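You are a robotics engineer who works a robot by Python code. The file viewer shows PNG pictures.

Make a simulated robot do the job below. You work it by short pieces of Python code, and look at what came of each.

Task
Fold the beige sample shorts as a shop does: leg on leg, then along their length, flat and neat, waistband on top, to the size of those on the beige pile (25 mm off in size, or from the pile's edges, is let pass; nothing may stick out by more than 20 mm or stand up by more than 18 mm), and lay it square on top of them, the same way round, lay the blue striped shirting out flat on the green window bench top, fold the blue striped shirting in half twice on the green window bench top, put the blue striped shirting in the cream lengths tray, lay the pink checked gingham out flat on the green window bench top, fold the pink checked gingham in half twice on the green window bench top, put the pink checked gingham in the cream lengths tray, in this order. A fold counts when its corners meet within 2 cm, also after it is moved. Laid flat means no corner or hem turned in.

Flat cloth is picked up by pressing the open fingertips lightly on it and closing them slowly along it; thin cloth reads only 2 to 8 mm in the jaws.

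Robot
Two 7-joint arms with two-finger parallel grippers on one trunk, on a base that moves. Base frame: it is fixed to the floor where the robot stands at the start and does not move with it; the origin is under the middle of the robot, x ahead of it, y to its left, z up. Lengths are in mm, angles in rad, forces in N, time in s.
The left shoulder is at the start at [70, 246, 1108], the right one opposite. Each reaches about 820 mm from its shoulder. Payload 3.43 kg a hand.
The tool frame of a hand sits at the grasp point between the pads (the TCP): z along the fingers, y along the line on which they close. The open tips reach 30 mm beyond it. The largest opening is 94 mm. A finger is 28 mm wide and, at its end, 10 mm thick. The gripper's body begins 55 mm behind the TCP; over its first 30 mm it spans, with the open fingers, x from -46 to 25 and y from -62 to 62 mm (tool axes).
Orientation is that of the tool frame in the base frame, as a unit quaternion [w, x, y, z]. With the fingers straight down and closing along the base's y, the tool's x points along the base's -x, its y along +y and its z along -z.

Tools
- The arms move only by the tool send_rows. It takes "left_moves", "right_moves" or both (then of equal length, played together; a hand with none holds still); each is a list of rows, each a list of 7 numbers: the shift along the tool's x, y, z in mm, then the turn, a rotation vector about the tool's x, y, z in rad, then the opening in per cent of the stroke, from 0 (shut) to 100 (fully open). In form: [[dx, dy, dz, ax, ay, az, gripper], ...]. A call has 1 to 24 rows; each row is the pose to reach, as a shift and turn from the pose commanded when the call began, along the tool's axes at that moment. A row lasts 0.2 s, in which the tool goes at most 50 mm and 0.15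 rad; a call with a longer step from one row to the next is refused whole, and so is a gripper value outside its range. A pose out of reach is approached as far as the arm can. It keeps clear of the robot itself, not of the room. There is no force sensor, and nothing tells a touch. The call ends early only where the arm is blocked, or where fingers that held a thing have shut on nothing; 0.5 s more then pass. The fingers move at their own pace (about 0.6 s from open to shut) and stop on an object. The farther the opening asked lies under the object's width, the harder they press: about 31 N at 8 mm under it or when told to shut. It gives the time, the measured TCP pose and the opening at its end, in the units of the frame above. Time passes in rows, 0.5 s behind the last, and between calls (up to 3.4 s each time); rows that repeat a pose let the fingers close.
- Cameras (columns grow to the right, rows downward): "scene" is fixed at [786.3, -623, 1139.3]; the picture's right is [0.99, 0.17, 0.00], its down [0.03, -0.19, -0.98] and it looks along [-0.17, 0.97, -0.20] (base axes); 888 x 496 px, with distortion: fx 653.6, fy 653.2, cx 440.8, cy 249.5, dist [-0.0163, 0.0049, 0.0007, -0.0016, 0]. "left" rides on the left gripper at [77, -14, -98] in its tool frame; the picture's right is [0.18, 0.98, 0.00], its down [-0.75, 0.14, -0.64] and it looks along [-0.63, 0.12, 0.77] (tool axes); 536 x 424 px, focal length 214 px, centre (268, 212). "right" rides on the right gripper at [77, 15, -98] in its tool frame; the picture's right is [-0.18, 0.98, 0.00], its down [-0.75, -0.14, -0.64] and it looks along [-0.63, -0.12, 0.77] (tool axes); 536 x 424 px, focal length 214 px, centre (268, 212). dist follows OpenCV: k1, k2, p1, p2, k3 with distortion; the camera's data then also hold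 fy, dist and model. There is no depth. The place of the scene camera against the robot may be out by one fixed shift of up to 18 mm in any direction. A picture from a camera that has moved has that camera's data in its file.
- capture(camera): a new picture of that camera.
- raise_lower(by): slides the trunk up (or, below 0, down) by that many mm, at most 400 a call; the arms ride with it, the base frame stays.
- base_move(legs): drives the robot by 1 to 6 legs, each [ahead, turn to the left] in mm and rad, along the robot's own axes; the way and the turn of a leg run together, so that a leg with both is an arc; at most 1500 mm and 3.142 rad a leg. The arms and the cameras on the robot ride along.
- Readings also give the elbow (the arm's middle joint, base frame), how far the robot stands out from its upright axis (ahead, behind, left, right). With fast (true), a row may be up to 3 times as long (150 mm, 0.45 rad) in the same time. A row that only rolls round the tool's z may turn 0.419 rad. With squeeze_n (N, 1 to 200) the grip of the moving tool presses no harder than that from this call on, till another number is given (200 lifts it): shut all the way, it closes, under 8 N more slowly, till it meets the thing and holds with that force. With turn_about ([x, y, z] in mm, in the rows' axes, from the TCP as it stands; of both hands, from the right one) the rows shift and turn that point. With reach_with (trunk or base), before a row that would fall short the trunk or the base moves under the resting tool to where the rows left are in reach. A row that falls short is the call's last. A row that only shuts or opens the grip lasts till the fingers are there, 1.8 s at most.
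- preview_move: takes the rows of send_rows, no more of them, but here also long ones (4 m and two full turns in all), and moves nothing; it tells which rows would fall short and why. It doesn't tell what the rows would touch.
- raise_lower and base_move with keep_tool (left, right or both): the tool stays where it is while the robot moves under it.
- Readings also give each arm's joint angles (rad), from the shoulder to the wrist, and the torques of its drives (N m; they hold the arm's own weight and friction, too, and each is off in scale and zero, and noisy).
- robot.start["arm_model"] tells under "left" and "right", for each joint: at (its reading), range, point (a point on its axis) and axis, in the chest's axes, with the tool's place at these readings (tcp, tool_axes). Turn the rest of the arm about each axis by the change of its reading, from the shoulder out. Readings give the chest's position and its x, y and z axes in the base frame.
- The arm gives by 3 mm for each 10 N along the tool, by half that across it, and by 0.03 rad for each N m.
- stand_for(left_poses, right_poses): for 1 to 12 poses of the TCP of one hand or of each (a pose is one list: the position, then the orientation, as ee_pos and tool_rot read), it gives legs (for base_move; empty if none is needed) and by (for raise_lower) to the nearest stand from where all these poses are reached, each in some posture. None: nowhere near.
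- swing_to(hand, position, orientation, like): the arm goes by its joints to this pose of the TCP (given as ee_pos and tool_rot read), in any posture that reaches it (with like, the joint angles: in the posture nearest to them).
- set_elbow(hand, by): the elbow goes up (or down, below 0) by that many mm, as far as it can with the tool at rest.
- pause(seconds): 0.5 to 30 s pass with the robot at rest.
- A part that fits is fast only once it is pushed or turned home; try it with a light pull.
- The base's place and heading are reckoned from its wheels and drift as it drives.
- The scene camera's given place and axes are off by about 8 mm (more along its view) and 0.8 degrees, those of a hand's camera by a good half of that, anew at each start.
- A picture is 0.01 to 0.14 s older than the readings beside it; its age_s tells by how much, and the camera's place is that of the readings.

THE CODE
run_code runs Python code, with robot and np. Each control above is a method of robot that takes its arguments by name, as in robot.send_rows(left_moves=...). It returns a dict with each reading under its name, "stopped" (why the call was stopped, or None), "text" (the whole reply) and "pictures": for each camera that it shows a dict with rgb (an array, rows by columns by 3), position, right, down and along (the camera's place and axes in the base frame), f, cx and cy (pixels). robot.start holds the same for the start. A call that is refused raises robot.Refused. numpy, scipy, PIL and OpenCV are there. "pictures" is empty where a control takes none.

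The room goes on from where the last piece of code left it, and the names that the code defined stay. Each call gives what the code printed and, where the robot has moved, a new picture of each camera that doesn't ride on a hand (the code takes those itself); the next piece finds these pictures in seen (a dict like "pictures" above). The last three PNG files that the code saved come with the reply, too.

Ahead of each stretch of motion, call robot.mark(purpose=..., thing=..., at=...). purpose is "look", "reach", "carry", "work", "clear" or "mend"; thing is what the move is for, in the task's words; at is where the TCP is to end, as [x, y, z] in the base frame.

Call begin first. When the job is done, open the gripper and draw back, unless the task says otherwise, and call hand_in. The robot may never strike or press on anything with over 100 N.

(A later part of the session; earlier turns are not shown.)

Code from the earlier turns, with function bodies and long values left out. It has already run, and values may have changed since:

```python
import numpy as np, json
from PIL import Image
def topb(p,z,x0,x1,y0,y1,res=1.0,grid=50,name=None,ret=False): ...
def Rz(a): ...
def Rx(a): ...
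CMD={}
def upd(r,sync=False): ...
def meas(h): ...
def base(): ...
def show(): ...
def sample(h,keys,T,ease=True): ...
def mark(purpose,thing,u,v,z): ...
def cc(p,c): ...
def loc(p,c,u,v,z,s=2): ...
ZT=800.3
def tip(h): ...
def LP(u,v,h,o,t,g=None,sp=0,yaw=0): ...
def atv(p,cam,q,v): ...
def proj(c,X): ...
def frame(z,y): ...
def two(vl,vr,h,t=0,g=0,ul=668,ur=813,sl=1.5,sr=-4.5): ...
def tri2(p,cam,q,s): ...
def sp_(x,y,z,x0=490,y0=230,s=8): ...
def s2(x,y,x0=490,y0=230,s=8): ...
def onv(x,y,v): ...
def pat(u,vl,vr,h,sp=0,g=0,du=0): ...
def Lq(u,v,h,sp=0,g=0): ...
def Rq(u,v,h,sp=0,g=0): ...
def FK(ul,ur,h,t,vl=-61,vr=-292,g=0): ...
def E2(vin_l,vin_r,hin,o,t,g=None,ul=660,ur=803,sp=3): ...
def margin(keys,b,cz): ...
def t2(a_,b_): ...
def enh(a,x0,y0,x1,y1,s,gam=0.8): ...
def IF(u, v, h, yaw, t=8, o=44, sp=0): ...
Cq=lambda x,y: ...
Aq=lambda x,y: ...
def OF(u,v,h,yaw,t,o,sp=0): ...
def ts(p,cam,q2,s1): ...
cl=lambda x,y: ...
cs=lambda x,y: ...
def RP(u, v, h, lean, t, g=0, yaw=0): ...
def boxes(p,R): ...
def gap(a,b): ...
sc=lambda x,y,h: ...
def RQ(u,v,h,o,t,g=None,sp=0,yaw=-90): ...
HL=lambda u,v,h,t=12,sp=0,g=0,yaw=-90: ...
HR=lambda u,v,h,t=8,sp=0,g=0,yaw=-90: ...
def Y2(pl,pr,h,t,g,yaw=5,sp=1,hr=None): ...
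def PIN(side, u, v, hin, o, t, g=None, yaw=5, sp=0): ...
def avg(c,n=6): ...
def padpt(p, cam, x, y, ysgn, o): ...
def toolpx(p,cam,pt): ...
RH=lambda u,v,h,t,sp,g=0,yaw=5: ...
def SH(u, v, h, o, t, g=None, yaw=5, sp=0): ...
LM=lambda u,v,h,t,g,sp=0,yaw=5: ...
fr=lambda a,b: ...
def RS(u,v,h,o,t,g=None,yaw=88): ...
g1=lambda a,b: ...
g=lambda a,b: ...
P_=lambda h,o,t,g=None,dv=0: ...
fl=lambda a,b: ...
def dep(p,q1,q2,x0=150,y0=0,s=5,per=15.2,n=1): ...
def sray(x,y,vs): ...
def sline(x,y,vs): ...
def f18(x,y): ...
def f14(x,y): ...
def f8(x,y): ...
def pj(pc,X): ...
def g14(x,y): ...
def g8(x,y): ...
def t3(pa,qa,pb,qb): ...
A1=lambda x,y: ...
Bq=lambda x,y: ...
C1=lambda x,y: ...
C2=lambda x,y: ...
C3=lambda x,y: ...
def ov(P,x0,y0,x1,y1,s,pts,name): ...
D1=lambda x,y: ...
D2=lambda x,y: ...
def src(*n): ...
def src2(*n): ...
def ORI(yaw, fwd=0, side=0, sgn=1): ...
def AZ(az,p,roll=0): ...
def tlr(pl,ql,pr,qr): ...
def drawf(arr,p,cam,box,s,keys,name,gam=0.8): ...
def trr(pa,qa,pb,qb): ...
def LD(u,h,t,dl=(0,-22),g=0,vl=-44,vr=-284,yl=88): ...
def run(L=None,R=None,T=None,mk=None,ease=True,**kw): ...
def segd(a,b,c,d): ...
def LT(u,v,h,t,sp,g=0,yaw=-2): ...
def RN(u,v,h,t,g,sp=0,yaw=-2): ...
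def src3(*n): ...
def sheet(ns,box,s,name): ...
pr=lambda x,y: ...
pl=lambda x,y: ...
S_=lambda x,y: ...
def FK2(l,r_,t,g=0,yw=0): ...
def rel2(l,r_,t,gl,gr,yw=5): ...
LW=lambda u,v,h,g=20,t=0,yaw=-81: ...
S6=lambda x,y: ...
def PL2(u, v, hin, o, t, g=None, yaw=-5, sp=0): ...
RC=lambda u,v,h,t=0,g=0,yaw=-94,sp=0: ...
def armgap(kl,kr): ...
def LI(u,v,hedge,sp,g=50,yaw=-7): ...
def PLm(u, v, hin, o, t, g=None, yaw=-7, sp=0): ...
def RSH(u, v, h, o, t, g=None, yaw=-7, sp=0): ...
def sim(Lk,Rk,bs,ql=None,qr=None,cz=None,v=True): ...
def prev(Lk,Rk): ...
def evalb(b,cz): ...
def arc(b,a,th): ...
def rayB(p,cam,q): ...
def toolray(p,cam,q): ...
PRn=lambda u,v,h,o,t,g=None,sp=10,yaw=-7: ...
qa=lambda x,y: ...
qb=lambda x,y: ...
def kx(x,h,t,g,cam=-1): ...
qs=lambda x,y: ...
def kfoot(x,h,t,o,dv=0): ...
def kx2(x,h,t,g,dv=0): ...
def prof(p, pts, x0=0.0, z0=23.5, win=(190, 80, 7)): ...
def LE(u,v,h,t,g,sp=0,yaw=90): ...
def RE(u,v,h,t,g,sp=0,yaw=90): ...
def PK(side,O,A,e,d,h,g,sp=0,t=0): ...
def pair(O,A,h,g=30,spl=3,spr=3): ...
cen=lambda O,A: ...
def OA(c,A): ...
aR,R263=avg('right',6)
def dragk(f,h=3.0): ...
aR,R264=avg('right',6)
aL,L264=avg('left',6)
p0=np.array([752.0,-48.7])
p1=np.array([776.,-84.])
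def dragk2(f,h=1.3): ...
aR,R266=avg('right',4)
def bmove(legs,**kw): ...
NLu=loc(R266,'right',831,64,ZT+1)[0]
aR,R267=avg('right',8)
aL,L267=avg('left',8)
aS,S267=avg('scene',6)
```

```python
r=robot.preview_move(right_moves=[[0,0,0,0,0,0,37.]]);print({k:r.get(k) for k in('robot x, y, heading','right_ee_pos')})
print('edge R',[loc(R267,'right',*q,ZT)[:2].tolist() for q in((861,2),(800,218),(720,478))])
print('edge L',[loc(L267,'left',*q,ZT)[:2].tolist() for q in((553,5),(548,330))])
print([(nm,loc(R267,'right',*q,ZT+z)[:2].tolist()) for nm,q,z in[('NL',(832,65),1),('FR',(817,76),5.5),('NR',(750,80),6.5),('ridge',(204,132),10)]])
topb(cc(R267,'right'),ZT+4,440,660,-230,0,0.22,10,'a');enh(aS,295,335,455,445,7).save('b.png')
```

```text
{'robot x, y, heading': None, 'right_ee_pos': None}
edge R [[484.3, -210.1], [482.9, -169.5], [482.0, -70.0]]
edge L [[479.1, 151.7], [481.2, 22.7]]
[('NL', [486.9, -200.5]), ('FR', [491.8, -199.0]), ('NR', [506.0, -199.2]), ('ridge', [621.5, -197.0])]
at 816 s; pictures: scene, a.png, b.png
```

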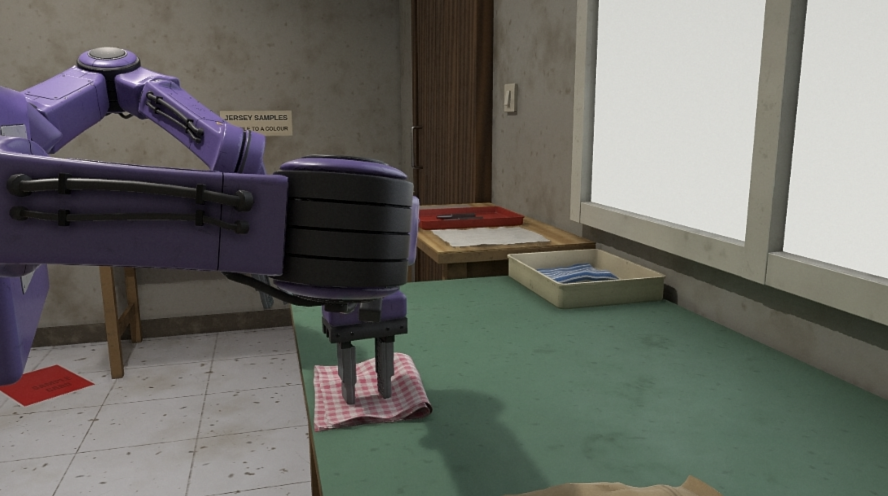

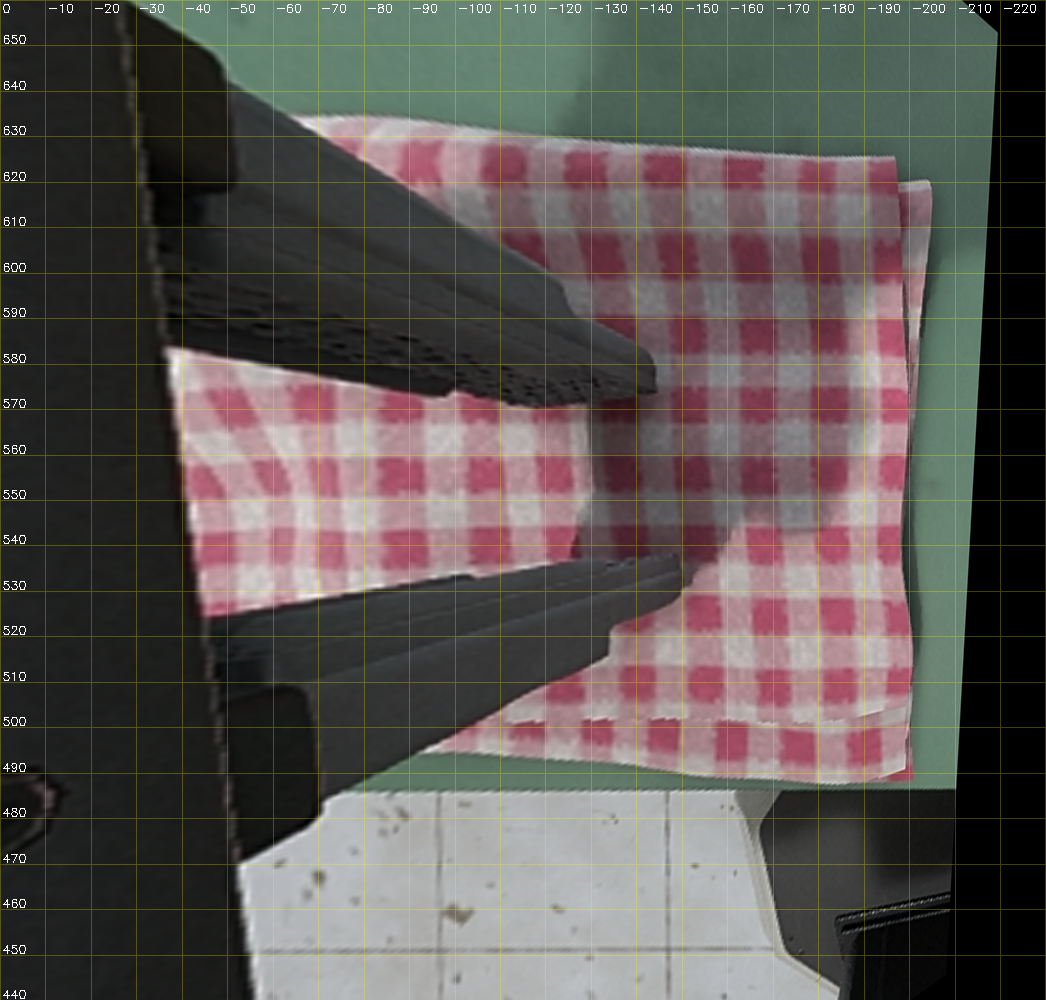

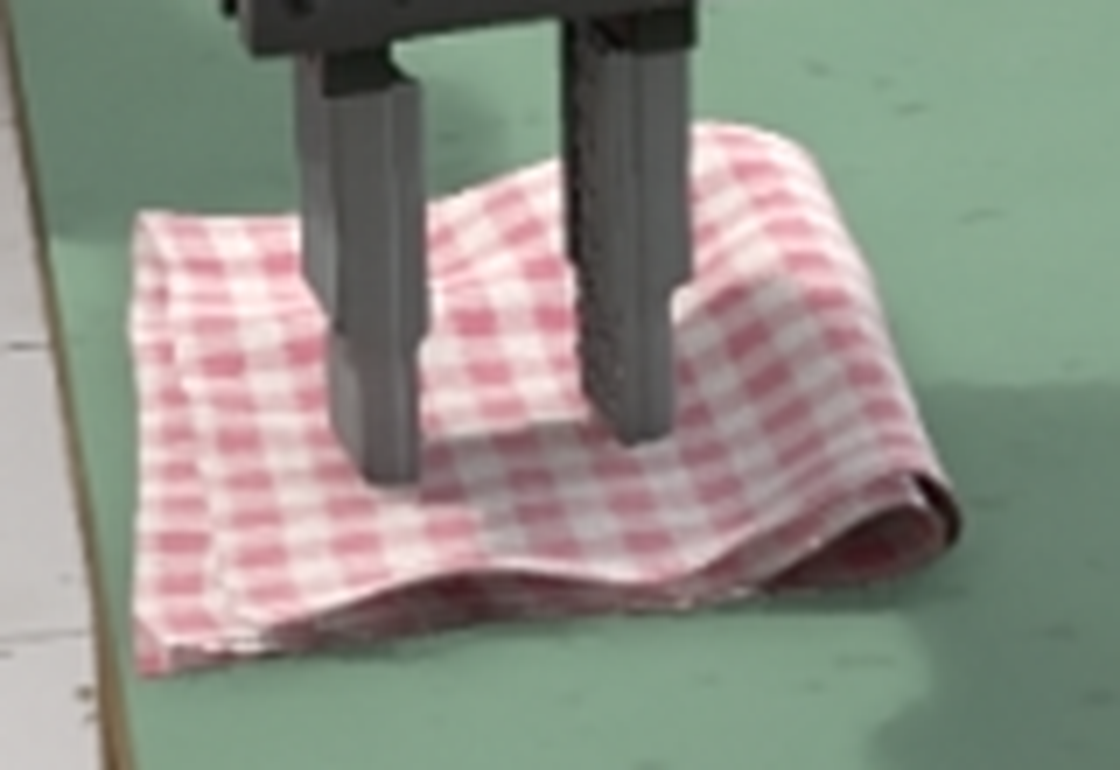

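```python
pc=CMD['right'][0].copy();yw=97.4
def lk(du,h,dy=0,dv=0): return RE(pc[0]+du,pc[1]+dv,h,0,35,0,yw+dy)
r=run(R=[lk(0,3.2),lk(-18,3.2,1.5)],T=[1,5],mk='carry',ease=False)
print(tip('right'))
aR,R268=avg('right',8);aS,S268=avg('scene',6)
enh(aR,0,0,536,300,2).save('c.png');topb(cc(R268,'right'),ZT+4,440,660,-230,0,0.22,10,'a');enh(aS,280,335,440,445,7).save('b.png')
```

```text
rows 6 {'right': [3.6, 0.005]}
every row is in reach
rows 6 {'right': [3.6, 0.005]}
t 817.9 stopped None base [  85.4 -196.7   12.2] chest z 1102.6
left [448.8  55.4 909.6] err [ 5.  -1.1 -0.3] rot err [ 0.  0. -0.] open 17.8 q [2.27, 0.94, 0.83, 2.32, -1.19, -1.25, -0.35] elbow [ 210.  308. 1210.]
right [ 536.7 -133.9  835.3] err [ 3.3 -1.   1.8] rot err [ 0.3  0.  -0.3] open 35.1 q [1.5, 0.45, 1.44, 1.76, -1.15, -1.7, 0.33] elbow [ 496. -464. 1079.]
[ 536.7 -133.7    5. ]
at 818 s; pictures: scene, c.png, a.png, b.png
```

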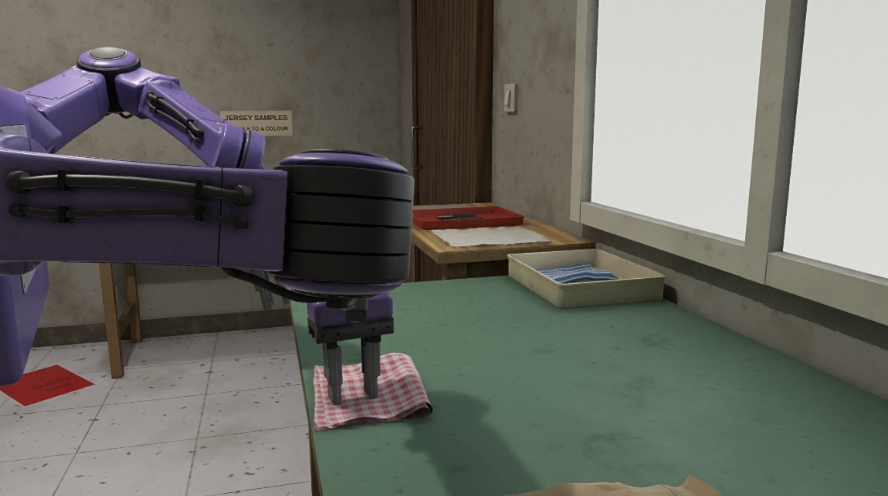

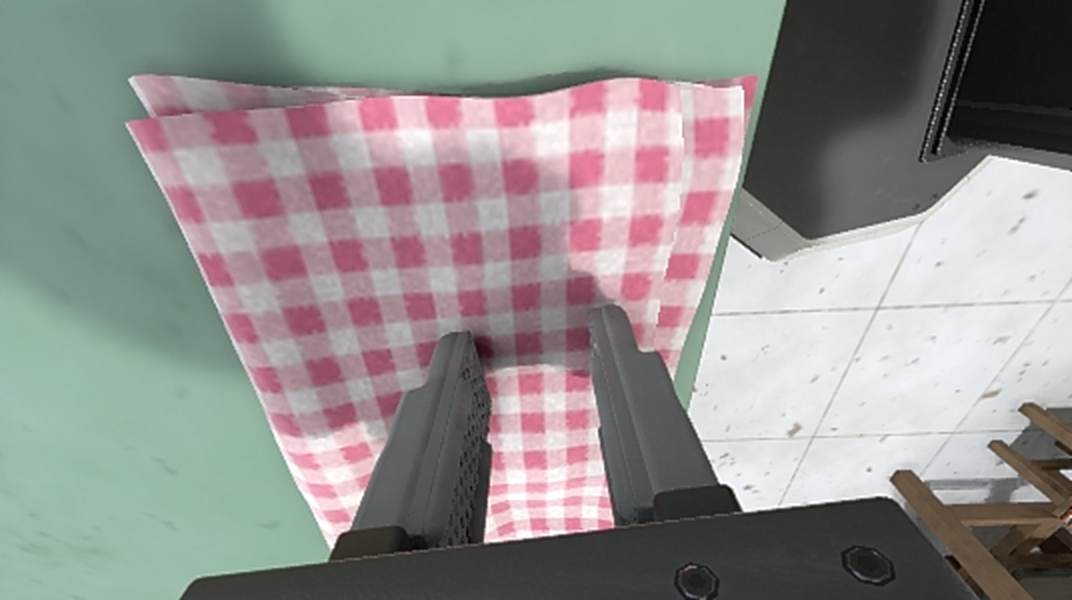

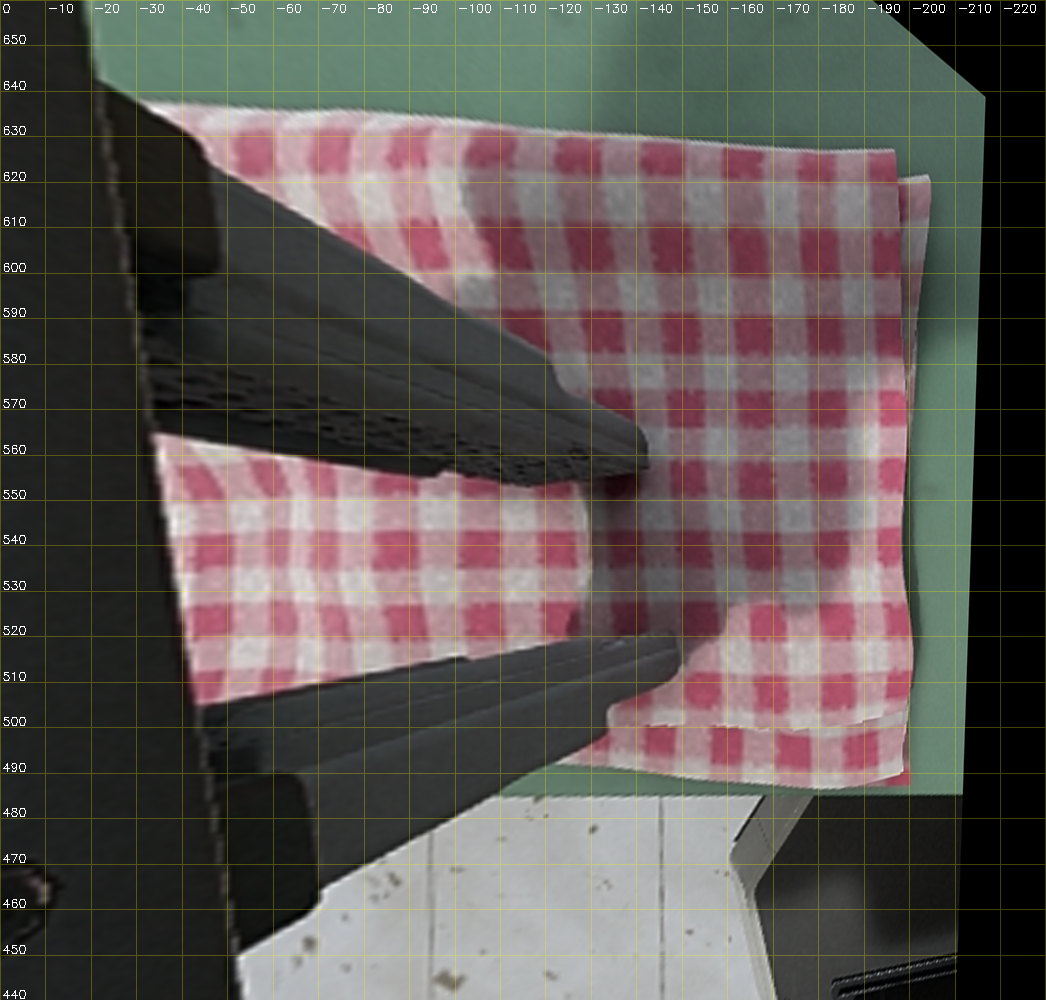

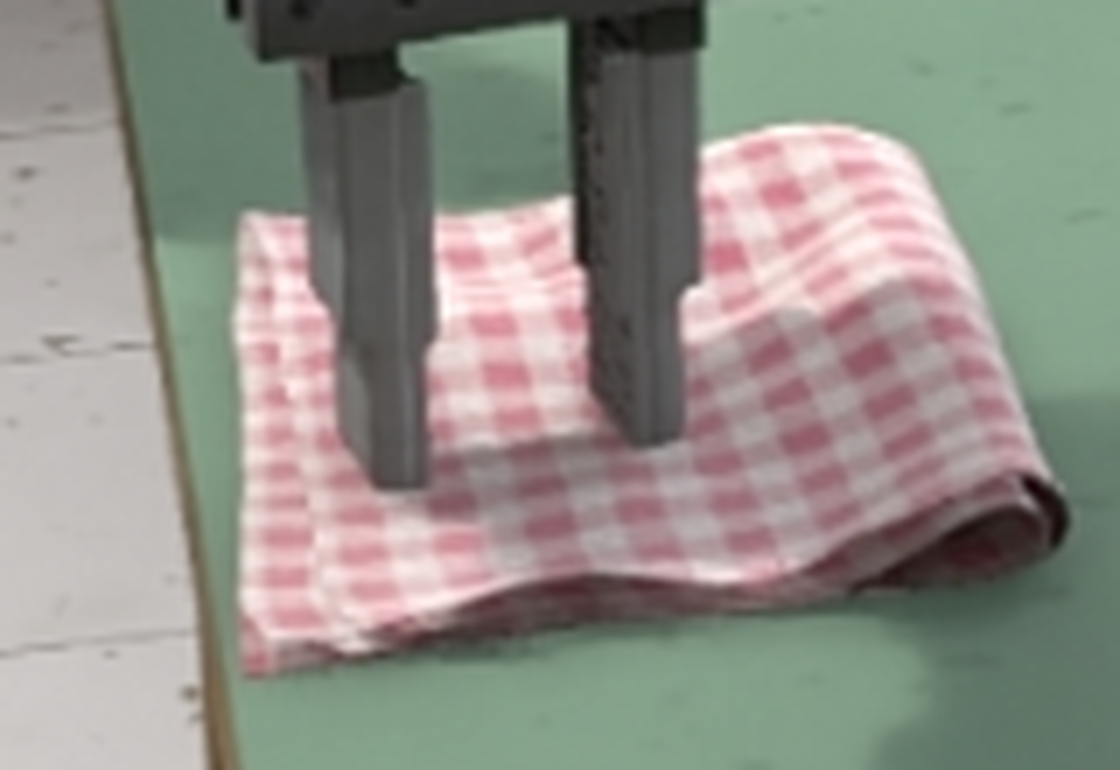

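```python
r=run(R=[lk(-18,2.6,1.5),lk(-32,2.6,2.5)],T=[1,5],mk='carry',ease=False)
print(tip('right'))
aR,R269=avg('right',8);aS,S269=avg('scene',6)
topb(cc(R269,'right'),ZT+4,440,660,-230,0,0.22,10,'a');enh(aS,280,335,440,445,7).save('b.png')
```

```text
rows 6 {'right': [2.8, 0.003]}
every row is in reach
rows 6 {'right': [2.8, 0.003]}
t 819.6 stopped None base [  85.4 -196.7   12.2] chest z 1102.6
left [448.8  55.4 909.6] err [ 5.  -1.1 -0.3] rot err [ 0.  0. -0.] open 17.8 q [2.27, 0.94, 0.83, 2.32, -1.19, -1.25, -0.35] elbow [ 210.  308. 1210.]
right [ 522.6 -133.8  834.9] err [ 3.2 -1.   2. ] rot err [ 0.3  0.  -0.3] open 35.1 q [1.51, 0.46, 1.42, 1.81, -1.16, -1.69, 0.35] elbow [ 495. -465. 1081.]
[ 522.6 -133.7    4.6]
at 820 s; pictures: scene, a.png, b.png
```

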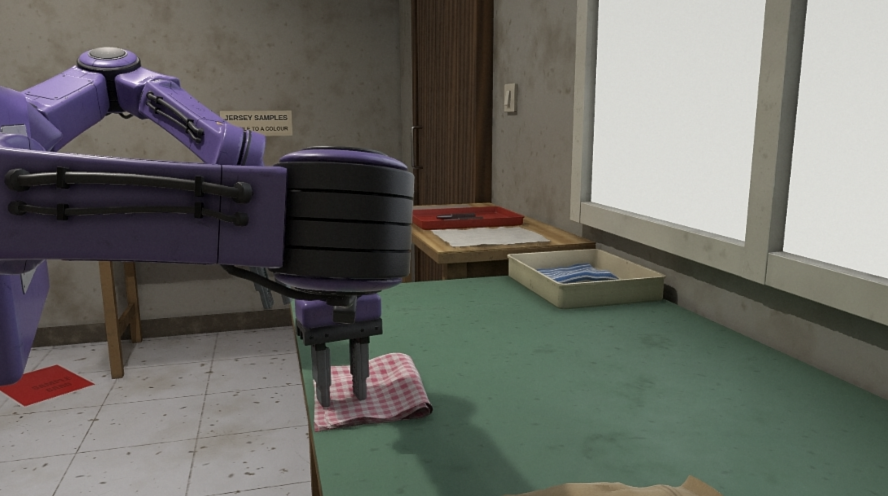

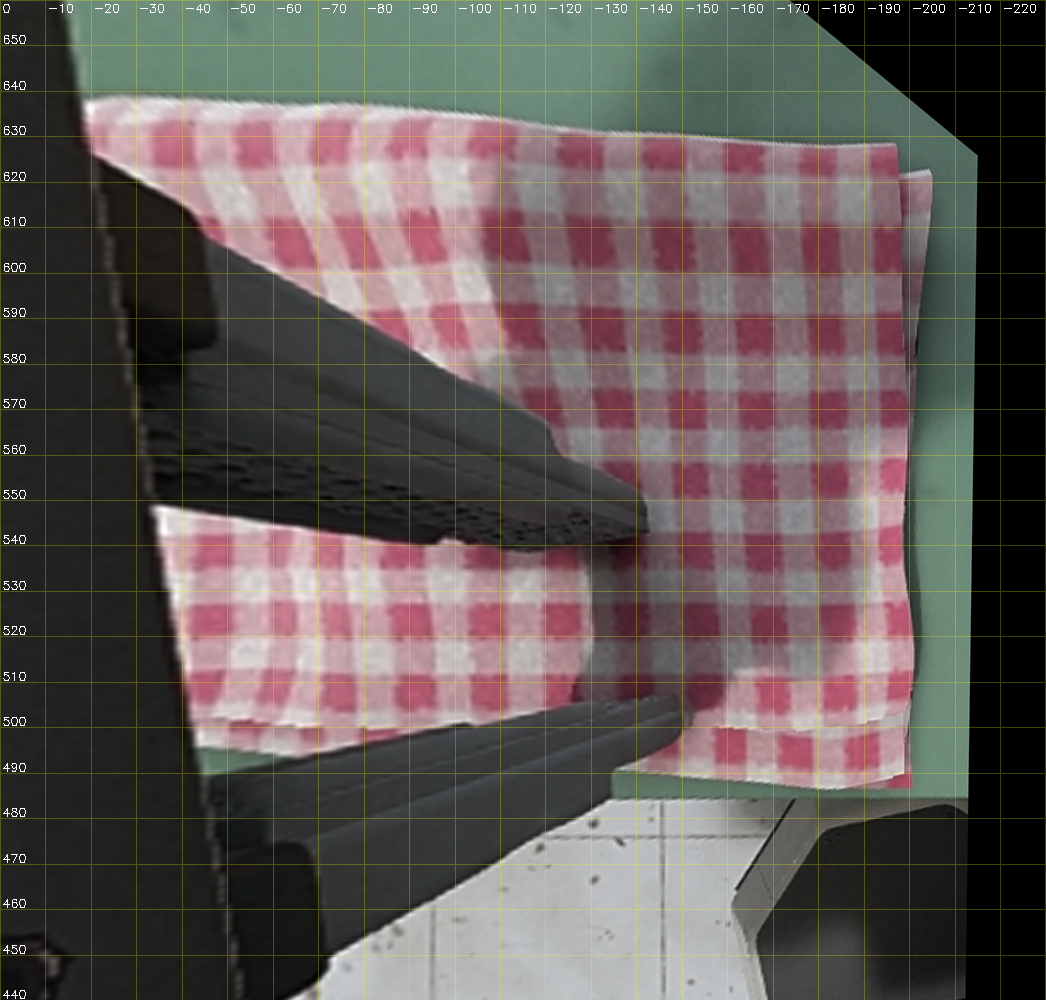

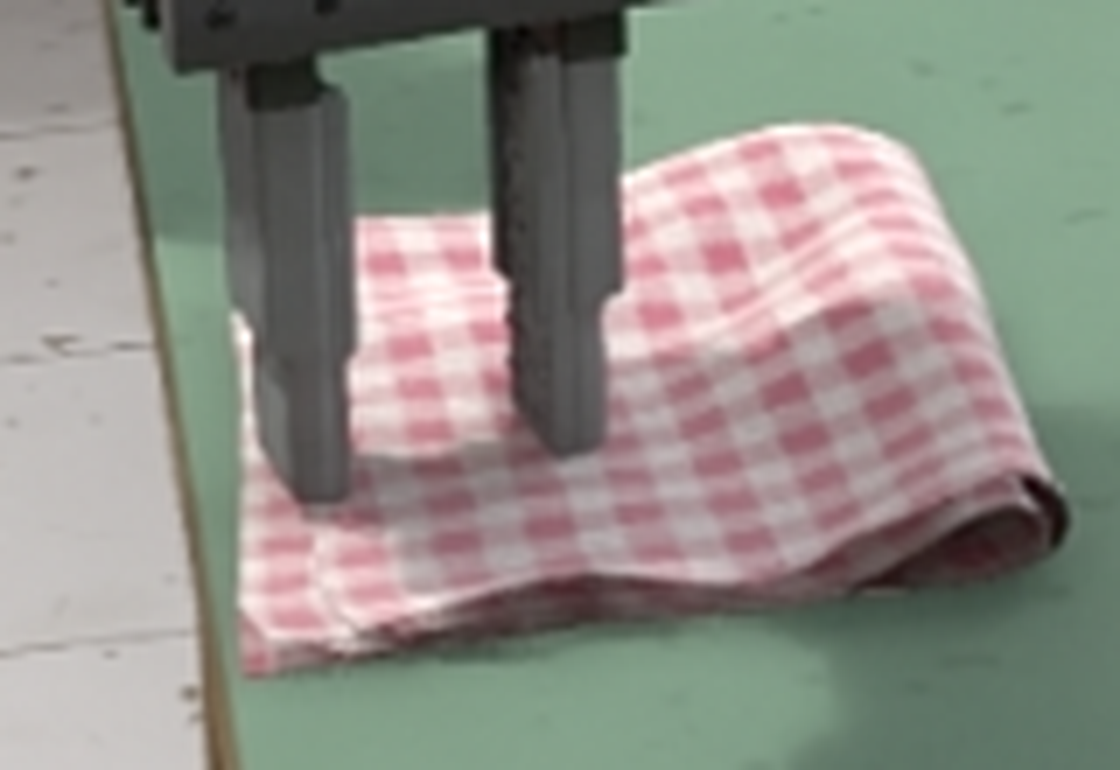

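```python
p_,R_=meas('left');CMD['left'][0]=p_.copy();CMD['left'][1]=R_.copy()
def LF(u,v,h,o,t,g=None,sp=0,yaw=90):
    # foot of the lower (robot side) pad at (u,v,h); t>0 leans toward the robot
    y=Rz(yaw)@Rx(-t)@np.array([0,1.,0]);m=np.array([u,v,h])-o/2*y
    return LE(*m,t,o if g is None else g,sp,yaw)
def RF(u,v,h,o,t,g=None,sp=0,yaw=90):
    y=Rz(yaw)@Rx(-t)@np.array([0,1.,0]);m=np.array([u,v,h])-o/2*y
    return RE(*m,t,o if g is None else g,sp,yaw)
Rk=[lk(-32,1.1,2.5),lk(-32,1.1,2.5),lk(-61,1.1,5.5)]
Lk=[LE(452,45,72,16,24,2,82),LE(448,35,62,21,28,3,84),LF(432,-5,22,36,38,sp=6)]
T=[1,1,5]
SL=sample('left',Lk,T,False);SR=sample('right',Rk,T,False);G_=[gap(a,b) for a,b in zip(SL,SR)];print(G_)
_,_,o=sim(Lk,Rk,[base()]*3)
if min(G_)>=15 and min(x[0] for x in o)>135:
    r=run(L=Lk,R=Rk,T=T,mk='carry',ease=False)
print(tip('left'),tip('right'))
aR,R270=avg('right',8);aL,L270=avg('left',8);aS,S270=avg('scene',6)
topb(cc(R270,'right'),ZT+4,440,660,-230,0,0.22,10,'a');enh(aS,260,320,440,450,6).save('b.png');enh(aL,100,60,436,280,3).save('c.png')
```

```text
[103, 101, 95, 89, 83, 77, 71]
b [  85. -197.   12.] gap 103 arm 214 L [ 2.25  0.97  0.82  2.37 -1.33 -1.18 -0.27] 0 R [ 1.5   0.45  1.42  1.81 -1.16 -1.69  0.35] 0
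b [  85. -197.   12.] gap 101 arm 216 L [ 2.21  1.    0.8   2.45 -1.54 -1.13 -0.12] 0 R [ 1.5   0.45  1.42  1.81 -1.16 -1.69  0.35] 0
b [  85. -197.   12.] gap 71 arm 205 L [ 2.13  0.68  0.65  2.48 -2.28 -1.04  0.65] 25 R [ 1.5   0.45  1.41  1.89 -1.18 -1.69  0.38] 0
rows 7 {'left': [15.811, 0.094], 'right': [5.8, 0.01]}
left hand would fall short: row 4, 5, 6, 7 (row 4: joint 4 at its end (1 is at the shoulder); short by 3.0 mm and 0.017 rad; the last pose is in reach with the trunk moved by 50.0 mm; with reach_with the robot looks for a place from which the rows are in reach)
[454.9  54.3  80. ] [ 522.6 -133.7    4.6]
at 820 s; pictures: scene, a.png, b.png, c.png
```

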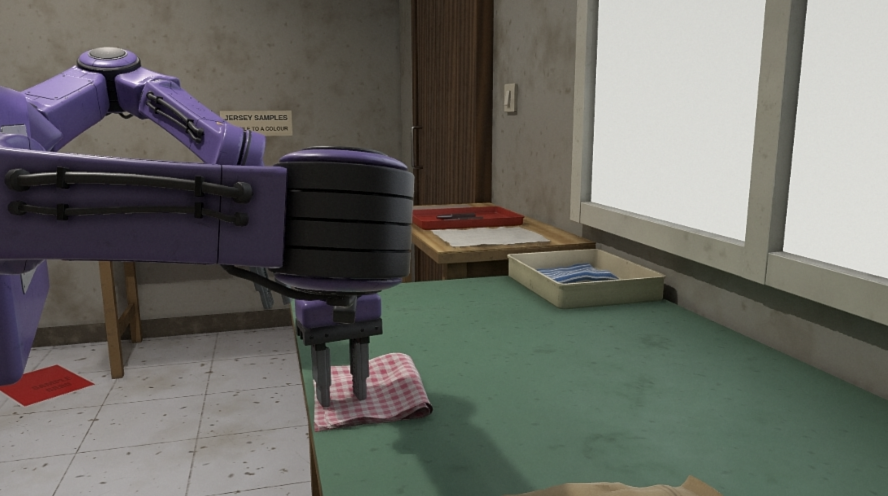

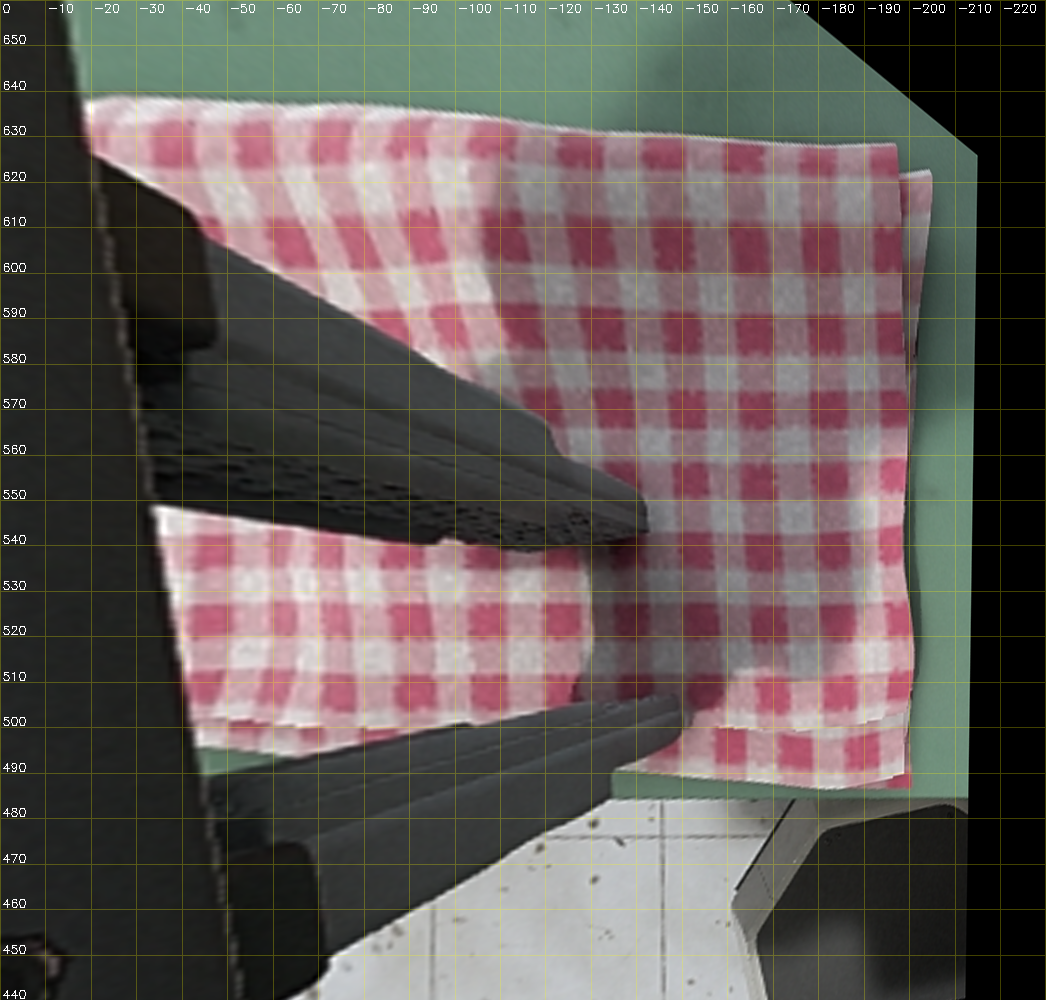

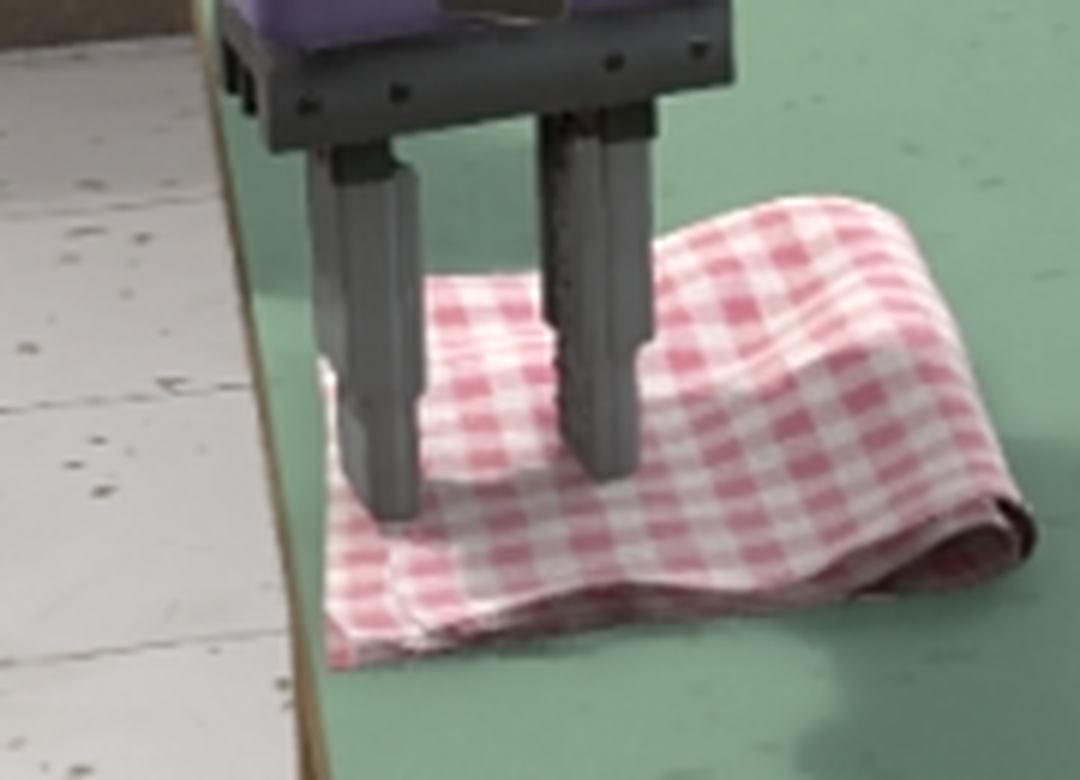

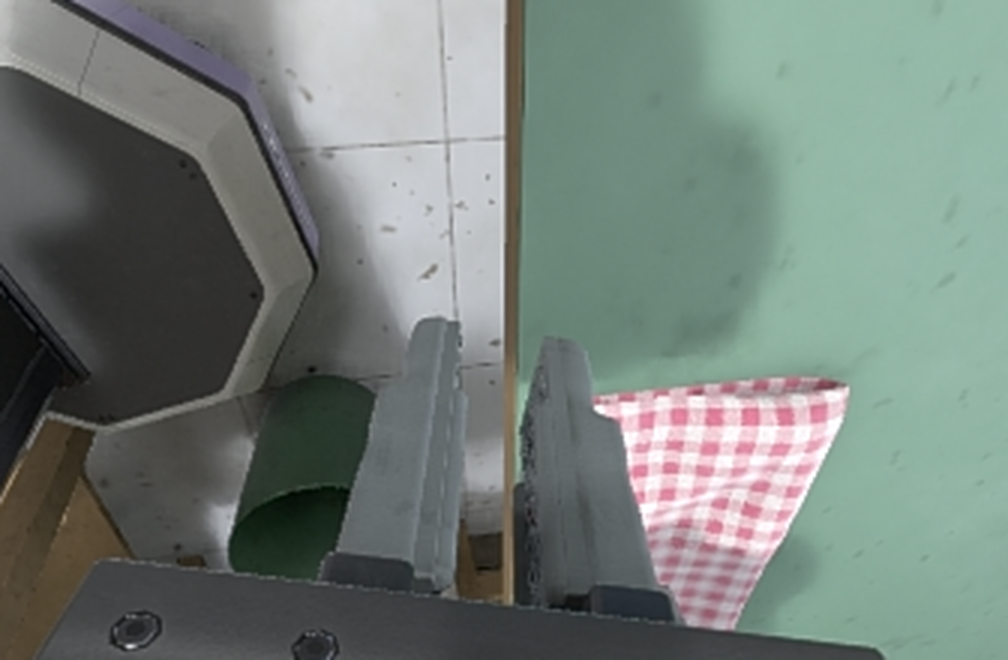

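```python
import inspect
for n in ['run','LE','RE','LF','RF','lk','PL2','PIN','PRn','TK','oriy','tip','meas','base','arc','sim','prev','bmove','upd','mark']:
    try:
        s=None
        for f in (src,src2,src3):
            try:
                s=f(n)
                if s: break
            except Exception as e:
                pass
        print('-----',n, 'ok' if s else 'none')
        if s: print(s)
    except Exception as e:
        print(n,e)
print(pc, CMD)
```

```text
#---- run
----- run none
#---- LE
----- LE none
#---- RE
----- RE none
#---- LF
----- LF none
#---- RF
----- RF none
#---- lk
----- lk none
#---- PL2
----- PL2 none
#---- PIN
----- PIN none
#---- PRn
----- PRn none
#---- TK
----- TK none
#---- oriy
----- oriy none
#---- tip
----- tip none
#---- meas
----- meas none
#---- base
----- base none
#---- arc
----- arc none
#---- sim
----- sim none
#---- prev
----- prev none
#---- bmove
----- bmove none
#---- upd
----- upd none
#---- mark
----- mark none
[ 551.40531122 -132.81574678  831.6       ] {'left': [array([448.78341883,  55.41879628, 909.6       ]), array([[ 0.17796901,  0.96256824,  0.2044246 ],
       [ 0.98403436, -0.17369659, -0.0388055 ],
       [-0.00184509,  0.20806701, -0.97811283]]), 19.148936170212767], 'right': [array([ 519.40531122, -132.81574678,  832.9       ]), array([[ 0.1719291 , -0.98510933,  0.        ],
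       [-0.98510933, -0.1719291 , -0.        ],
       [ 0.        ,  0.        , -1.        ]]), 37.234042553191486]}
at 820 s; pictures: none, as the robot has not moved
```

```python
import io, contextlib
import linecache,re
def showdef(n):
    f=globals()[n]
    fn=f.__code__.co_filename; l0=f.__code__.co_firstlineno
    ent=linecache.cache.get(fn)
    if not ent: print(n,'no cache',fn); return
    lines=ent[2]
    out=[lines[l0-1]]
    for l in lines[l0:]:
        if l.strip()=='' or l[0] in ' \t': out.append(l)
        else: break
    print(''.join(x if x.endswith('\n') else x+'\n' for x in out).rstrip())
for n in ['run','LE','RE','LF','RF','lk','PL2','PIN','PRn','TK','oriy','tip','meas','base','arc','sim','prev','bmove','upd','mark','chk','armgap','boxes','sample','avg','loc','topb','cc','tlr','ts','p2','enh']:
    showdef(n)
```

```text
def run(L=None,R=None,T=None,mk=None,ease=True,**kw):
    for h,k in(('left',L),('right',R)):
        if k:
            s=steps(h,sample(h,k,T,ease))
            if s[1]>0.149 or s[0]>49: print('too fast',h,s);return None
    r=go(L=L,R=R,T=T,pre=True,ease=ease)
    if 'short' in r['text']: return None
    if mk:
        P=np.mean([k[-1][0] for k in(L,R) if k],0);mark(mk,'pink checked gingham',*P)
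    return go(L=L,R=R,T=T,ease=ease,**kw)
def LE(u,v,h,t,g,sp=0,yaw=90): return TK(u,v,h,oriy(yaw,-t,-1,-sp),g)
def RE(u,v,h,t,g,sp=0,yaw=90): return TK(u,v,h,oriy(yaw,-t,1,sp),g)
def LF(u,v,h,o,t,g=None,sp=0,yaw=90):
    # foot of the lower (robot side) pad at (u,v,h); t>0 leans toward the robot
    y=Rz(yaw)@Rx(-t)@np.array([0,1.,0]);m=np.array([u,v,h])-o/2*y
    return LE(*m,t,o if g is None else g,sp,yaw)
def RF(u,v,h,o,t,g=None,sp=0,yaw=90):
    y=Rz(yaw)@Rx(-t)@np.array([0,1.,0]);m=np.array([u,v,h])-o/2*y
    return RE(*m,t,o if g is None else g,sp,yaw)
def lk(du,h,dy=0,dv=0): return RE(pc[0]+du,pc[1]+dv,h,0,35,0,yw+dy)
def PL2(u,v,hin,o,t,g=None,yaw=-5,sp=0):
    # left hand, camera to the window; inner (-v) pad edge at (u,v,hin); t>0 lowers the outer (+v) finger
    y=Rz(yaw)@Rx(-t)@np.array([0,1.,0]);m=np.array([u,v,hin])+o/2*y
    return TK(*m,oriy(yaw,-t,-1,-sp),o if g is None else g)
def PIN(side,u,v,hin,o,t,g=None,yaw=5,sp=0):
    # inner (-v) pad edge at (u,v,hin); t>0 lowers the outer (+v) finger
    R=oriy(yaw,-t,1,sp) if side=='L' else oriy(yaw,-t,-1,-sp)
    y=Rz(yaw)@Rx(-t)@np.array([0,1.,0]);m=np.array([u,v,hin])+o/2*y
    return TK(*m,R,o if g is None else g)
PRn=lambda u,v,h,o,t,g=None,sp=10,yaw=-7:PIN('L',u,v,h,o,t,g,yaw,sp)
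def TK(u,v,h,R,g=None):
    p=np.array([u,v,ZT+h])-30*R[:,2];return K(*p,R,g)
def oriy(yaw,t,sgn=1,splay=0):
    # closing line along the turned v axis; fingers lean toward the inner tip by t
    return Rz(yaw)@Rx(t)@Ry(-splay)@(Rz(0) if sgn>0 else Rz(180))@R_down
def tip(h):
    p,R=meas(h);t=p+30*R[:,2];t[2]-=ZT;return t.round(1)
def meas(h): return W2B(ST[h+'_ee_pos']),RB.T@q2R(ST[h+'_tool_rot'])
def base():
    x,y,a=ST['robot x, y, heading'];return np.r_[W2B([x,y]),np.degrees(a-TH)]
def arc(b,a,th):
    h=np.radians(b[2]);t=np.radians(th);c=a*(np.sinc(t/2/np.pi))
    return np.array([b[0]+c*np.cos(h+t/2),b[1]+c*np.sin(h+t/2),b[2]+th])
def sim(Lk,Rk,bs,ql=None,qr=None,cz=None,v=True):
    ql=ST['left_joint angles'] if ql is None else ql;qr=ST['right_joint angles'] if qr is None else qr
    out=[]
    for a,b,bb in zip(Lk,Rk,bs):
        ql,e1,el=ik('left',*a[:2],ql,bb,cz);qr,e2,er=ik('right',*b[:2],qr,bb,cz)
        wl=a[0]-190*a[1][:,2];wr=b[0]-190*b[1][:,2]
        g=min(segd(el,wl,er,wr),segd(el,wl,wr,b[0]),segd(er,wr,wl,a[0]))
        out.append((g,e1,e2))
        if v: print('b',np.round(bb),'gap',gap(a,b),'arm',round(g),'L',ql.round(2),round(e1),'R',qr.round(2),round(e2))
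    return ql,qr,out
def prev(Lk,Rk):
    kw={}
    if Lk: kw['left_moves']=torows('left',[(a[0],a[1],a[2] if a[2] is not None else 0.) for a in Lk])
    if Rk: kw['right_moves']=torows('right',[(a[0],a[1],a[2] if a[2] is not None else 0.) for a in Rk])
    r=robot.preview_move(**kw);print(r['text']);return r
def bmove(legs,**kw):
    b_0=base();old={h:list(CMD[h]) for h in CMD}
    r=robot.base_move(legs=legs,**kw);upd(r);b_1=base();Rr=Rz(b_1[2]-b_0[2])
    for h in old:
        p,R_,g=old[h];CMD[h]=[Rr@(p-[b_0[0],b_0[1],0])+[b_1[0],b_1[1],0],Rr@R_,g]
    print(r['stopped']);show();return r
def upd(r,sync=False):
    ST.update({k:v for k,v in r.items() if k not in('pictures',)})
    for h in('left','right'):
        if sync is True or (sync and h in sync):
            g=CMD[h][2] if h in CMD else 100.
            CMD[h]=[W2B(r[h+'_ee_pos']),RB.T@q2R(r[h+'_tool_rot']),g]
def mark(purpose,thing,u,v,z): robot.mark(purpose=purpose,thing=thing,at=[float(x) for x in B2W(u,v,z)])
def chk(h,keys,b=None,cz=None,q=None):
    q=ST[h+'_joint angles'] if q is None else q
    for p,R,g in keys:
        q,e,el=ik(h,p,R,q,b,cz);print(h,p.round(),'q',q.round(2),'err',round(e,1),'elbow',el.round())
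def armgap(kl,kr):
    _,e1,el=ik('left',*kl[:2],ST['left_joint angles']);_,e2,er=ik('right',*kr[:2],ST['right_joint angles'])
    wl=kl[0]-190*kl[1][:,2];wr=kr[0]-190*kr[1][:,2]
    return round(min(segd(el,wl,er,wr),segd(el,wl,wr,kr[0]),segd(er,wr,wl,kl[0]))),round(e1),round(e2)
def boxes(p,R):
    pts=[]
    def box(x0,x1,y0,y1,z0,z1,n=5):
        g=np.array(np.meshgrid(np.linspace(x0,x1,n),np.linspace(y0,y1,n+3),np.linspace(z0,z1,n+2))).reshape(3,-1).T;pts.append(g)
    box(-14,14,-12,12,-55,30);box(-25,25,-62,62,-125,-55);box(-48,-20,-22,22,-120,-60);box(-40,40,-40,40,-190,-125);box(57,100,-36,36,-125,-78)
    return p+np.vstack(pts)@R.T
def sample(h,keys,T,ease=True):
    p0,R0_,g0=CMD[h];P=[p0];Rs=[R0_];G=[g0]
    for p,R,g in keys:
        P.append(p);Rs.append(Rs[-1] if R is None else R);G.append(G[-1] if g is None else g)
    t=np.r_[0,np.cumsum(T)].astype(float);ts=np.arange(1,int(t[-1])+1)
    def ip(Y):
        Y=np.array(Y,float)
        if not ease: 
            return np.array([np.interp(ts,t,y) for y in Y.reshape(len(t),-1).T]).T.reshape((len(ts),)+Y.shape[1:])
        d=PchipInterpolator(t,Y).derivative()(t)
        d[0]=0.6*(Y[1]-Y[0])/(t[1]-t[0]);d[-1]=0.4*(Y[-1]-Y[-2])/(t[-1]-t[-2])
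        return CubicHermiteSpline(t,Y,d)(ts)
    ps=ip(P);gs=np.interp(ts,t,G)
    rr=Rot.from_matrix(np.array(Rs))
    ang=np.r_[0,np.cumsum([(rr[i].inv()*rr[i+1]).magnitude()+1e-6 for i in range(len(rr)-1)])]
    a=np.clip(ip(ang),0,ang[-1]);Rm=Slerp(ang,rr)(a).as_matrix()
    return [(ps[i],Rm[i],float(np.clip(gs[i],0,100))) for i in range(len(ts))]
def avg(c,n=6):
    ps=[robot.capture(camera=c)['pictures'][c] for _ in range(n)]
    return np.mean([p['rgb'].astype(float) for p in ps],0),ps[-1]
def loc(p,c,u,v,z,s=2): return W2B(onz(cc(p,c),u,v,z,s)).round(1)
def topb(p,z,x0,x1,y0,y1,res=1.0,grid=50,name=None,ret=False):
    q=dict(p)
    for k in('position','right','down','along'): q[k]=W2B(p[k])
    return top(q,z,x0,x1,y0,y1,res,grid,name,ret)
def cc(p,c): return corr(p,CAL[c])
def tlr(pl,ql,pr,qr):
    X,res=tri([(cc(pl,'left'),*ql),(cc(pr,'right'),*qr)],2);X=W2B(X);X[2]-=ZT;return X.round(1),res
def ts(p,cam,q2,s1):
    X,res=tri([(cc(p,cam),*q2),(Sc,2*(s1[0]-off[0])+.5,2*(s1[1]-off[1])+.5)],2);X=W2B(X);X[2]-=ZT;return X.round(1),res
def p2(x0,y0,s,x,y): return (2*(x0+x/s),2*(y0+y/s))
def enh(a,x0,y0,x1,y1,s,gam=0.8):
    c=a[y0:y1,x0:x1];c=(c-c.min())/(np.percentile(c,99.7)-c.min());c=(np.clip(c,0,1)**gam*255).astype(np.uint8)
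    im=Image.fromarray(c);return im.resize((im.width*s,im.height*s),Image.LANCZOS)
at 820 s; pictures: none, as the robot has not moved
```

```python
for n in ['go','show','steps','torows','K','swing','gap']: showdef(n)
print(yw, base(), tip('left'), tip('right'))
aS,pS=avg('scene',4); aL,pL=avg('left',4); aR,pR=avg('right',4)
Image.fromarray(aS.astype(np.uint8)).resize((1776,992),Image.LANCZOS).save('a.png')
Image.fromarray(aL.astype(np.uint8)).resize((1072,848),Image.LANCZOS).save('b.png')
Image.fromarray(aR.astype(np.uint8)).resize((1072,848),Image.LANCZOS).save('c.png')
```

```text
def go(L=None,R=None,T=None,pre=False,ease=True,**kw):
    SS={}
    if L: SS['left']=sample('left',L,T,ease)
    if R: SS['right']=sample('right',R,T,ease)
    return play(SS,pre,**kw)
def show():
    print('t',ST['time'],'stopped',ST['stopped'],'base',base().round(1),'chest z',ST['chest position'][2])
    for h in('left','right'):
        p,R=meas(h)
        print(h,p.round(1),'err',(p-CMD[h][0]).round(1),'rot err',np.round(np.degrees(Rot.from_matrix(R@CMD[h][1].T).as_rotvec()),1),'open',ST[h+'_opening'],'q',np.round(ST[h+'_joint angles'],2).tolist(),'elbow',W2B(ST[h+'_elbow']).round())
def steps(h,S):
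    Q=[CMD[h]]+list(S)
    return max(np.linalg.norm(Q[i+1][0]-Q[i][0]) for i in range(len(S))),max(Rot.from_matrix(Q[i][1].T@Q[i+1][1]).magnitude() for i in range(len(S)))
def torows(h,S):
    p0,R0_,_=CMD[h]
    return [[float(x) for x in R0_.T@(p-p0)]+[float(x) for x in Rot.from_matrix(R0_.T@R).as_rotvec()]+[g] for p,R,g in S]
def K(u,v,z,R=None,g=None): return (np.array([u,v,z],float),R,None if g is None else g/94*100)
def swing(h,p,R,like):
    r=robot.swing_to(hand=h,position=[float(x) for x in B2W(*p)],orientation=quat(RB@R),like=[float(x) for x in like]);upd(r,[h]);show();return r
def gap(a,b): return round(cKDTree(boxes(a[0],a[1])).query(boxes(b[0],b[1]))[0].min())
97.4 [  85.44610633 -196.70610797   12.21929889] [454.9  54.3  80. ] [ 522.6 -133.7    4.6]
at 820 s; pictures: a.png, b.png, c.png
```

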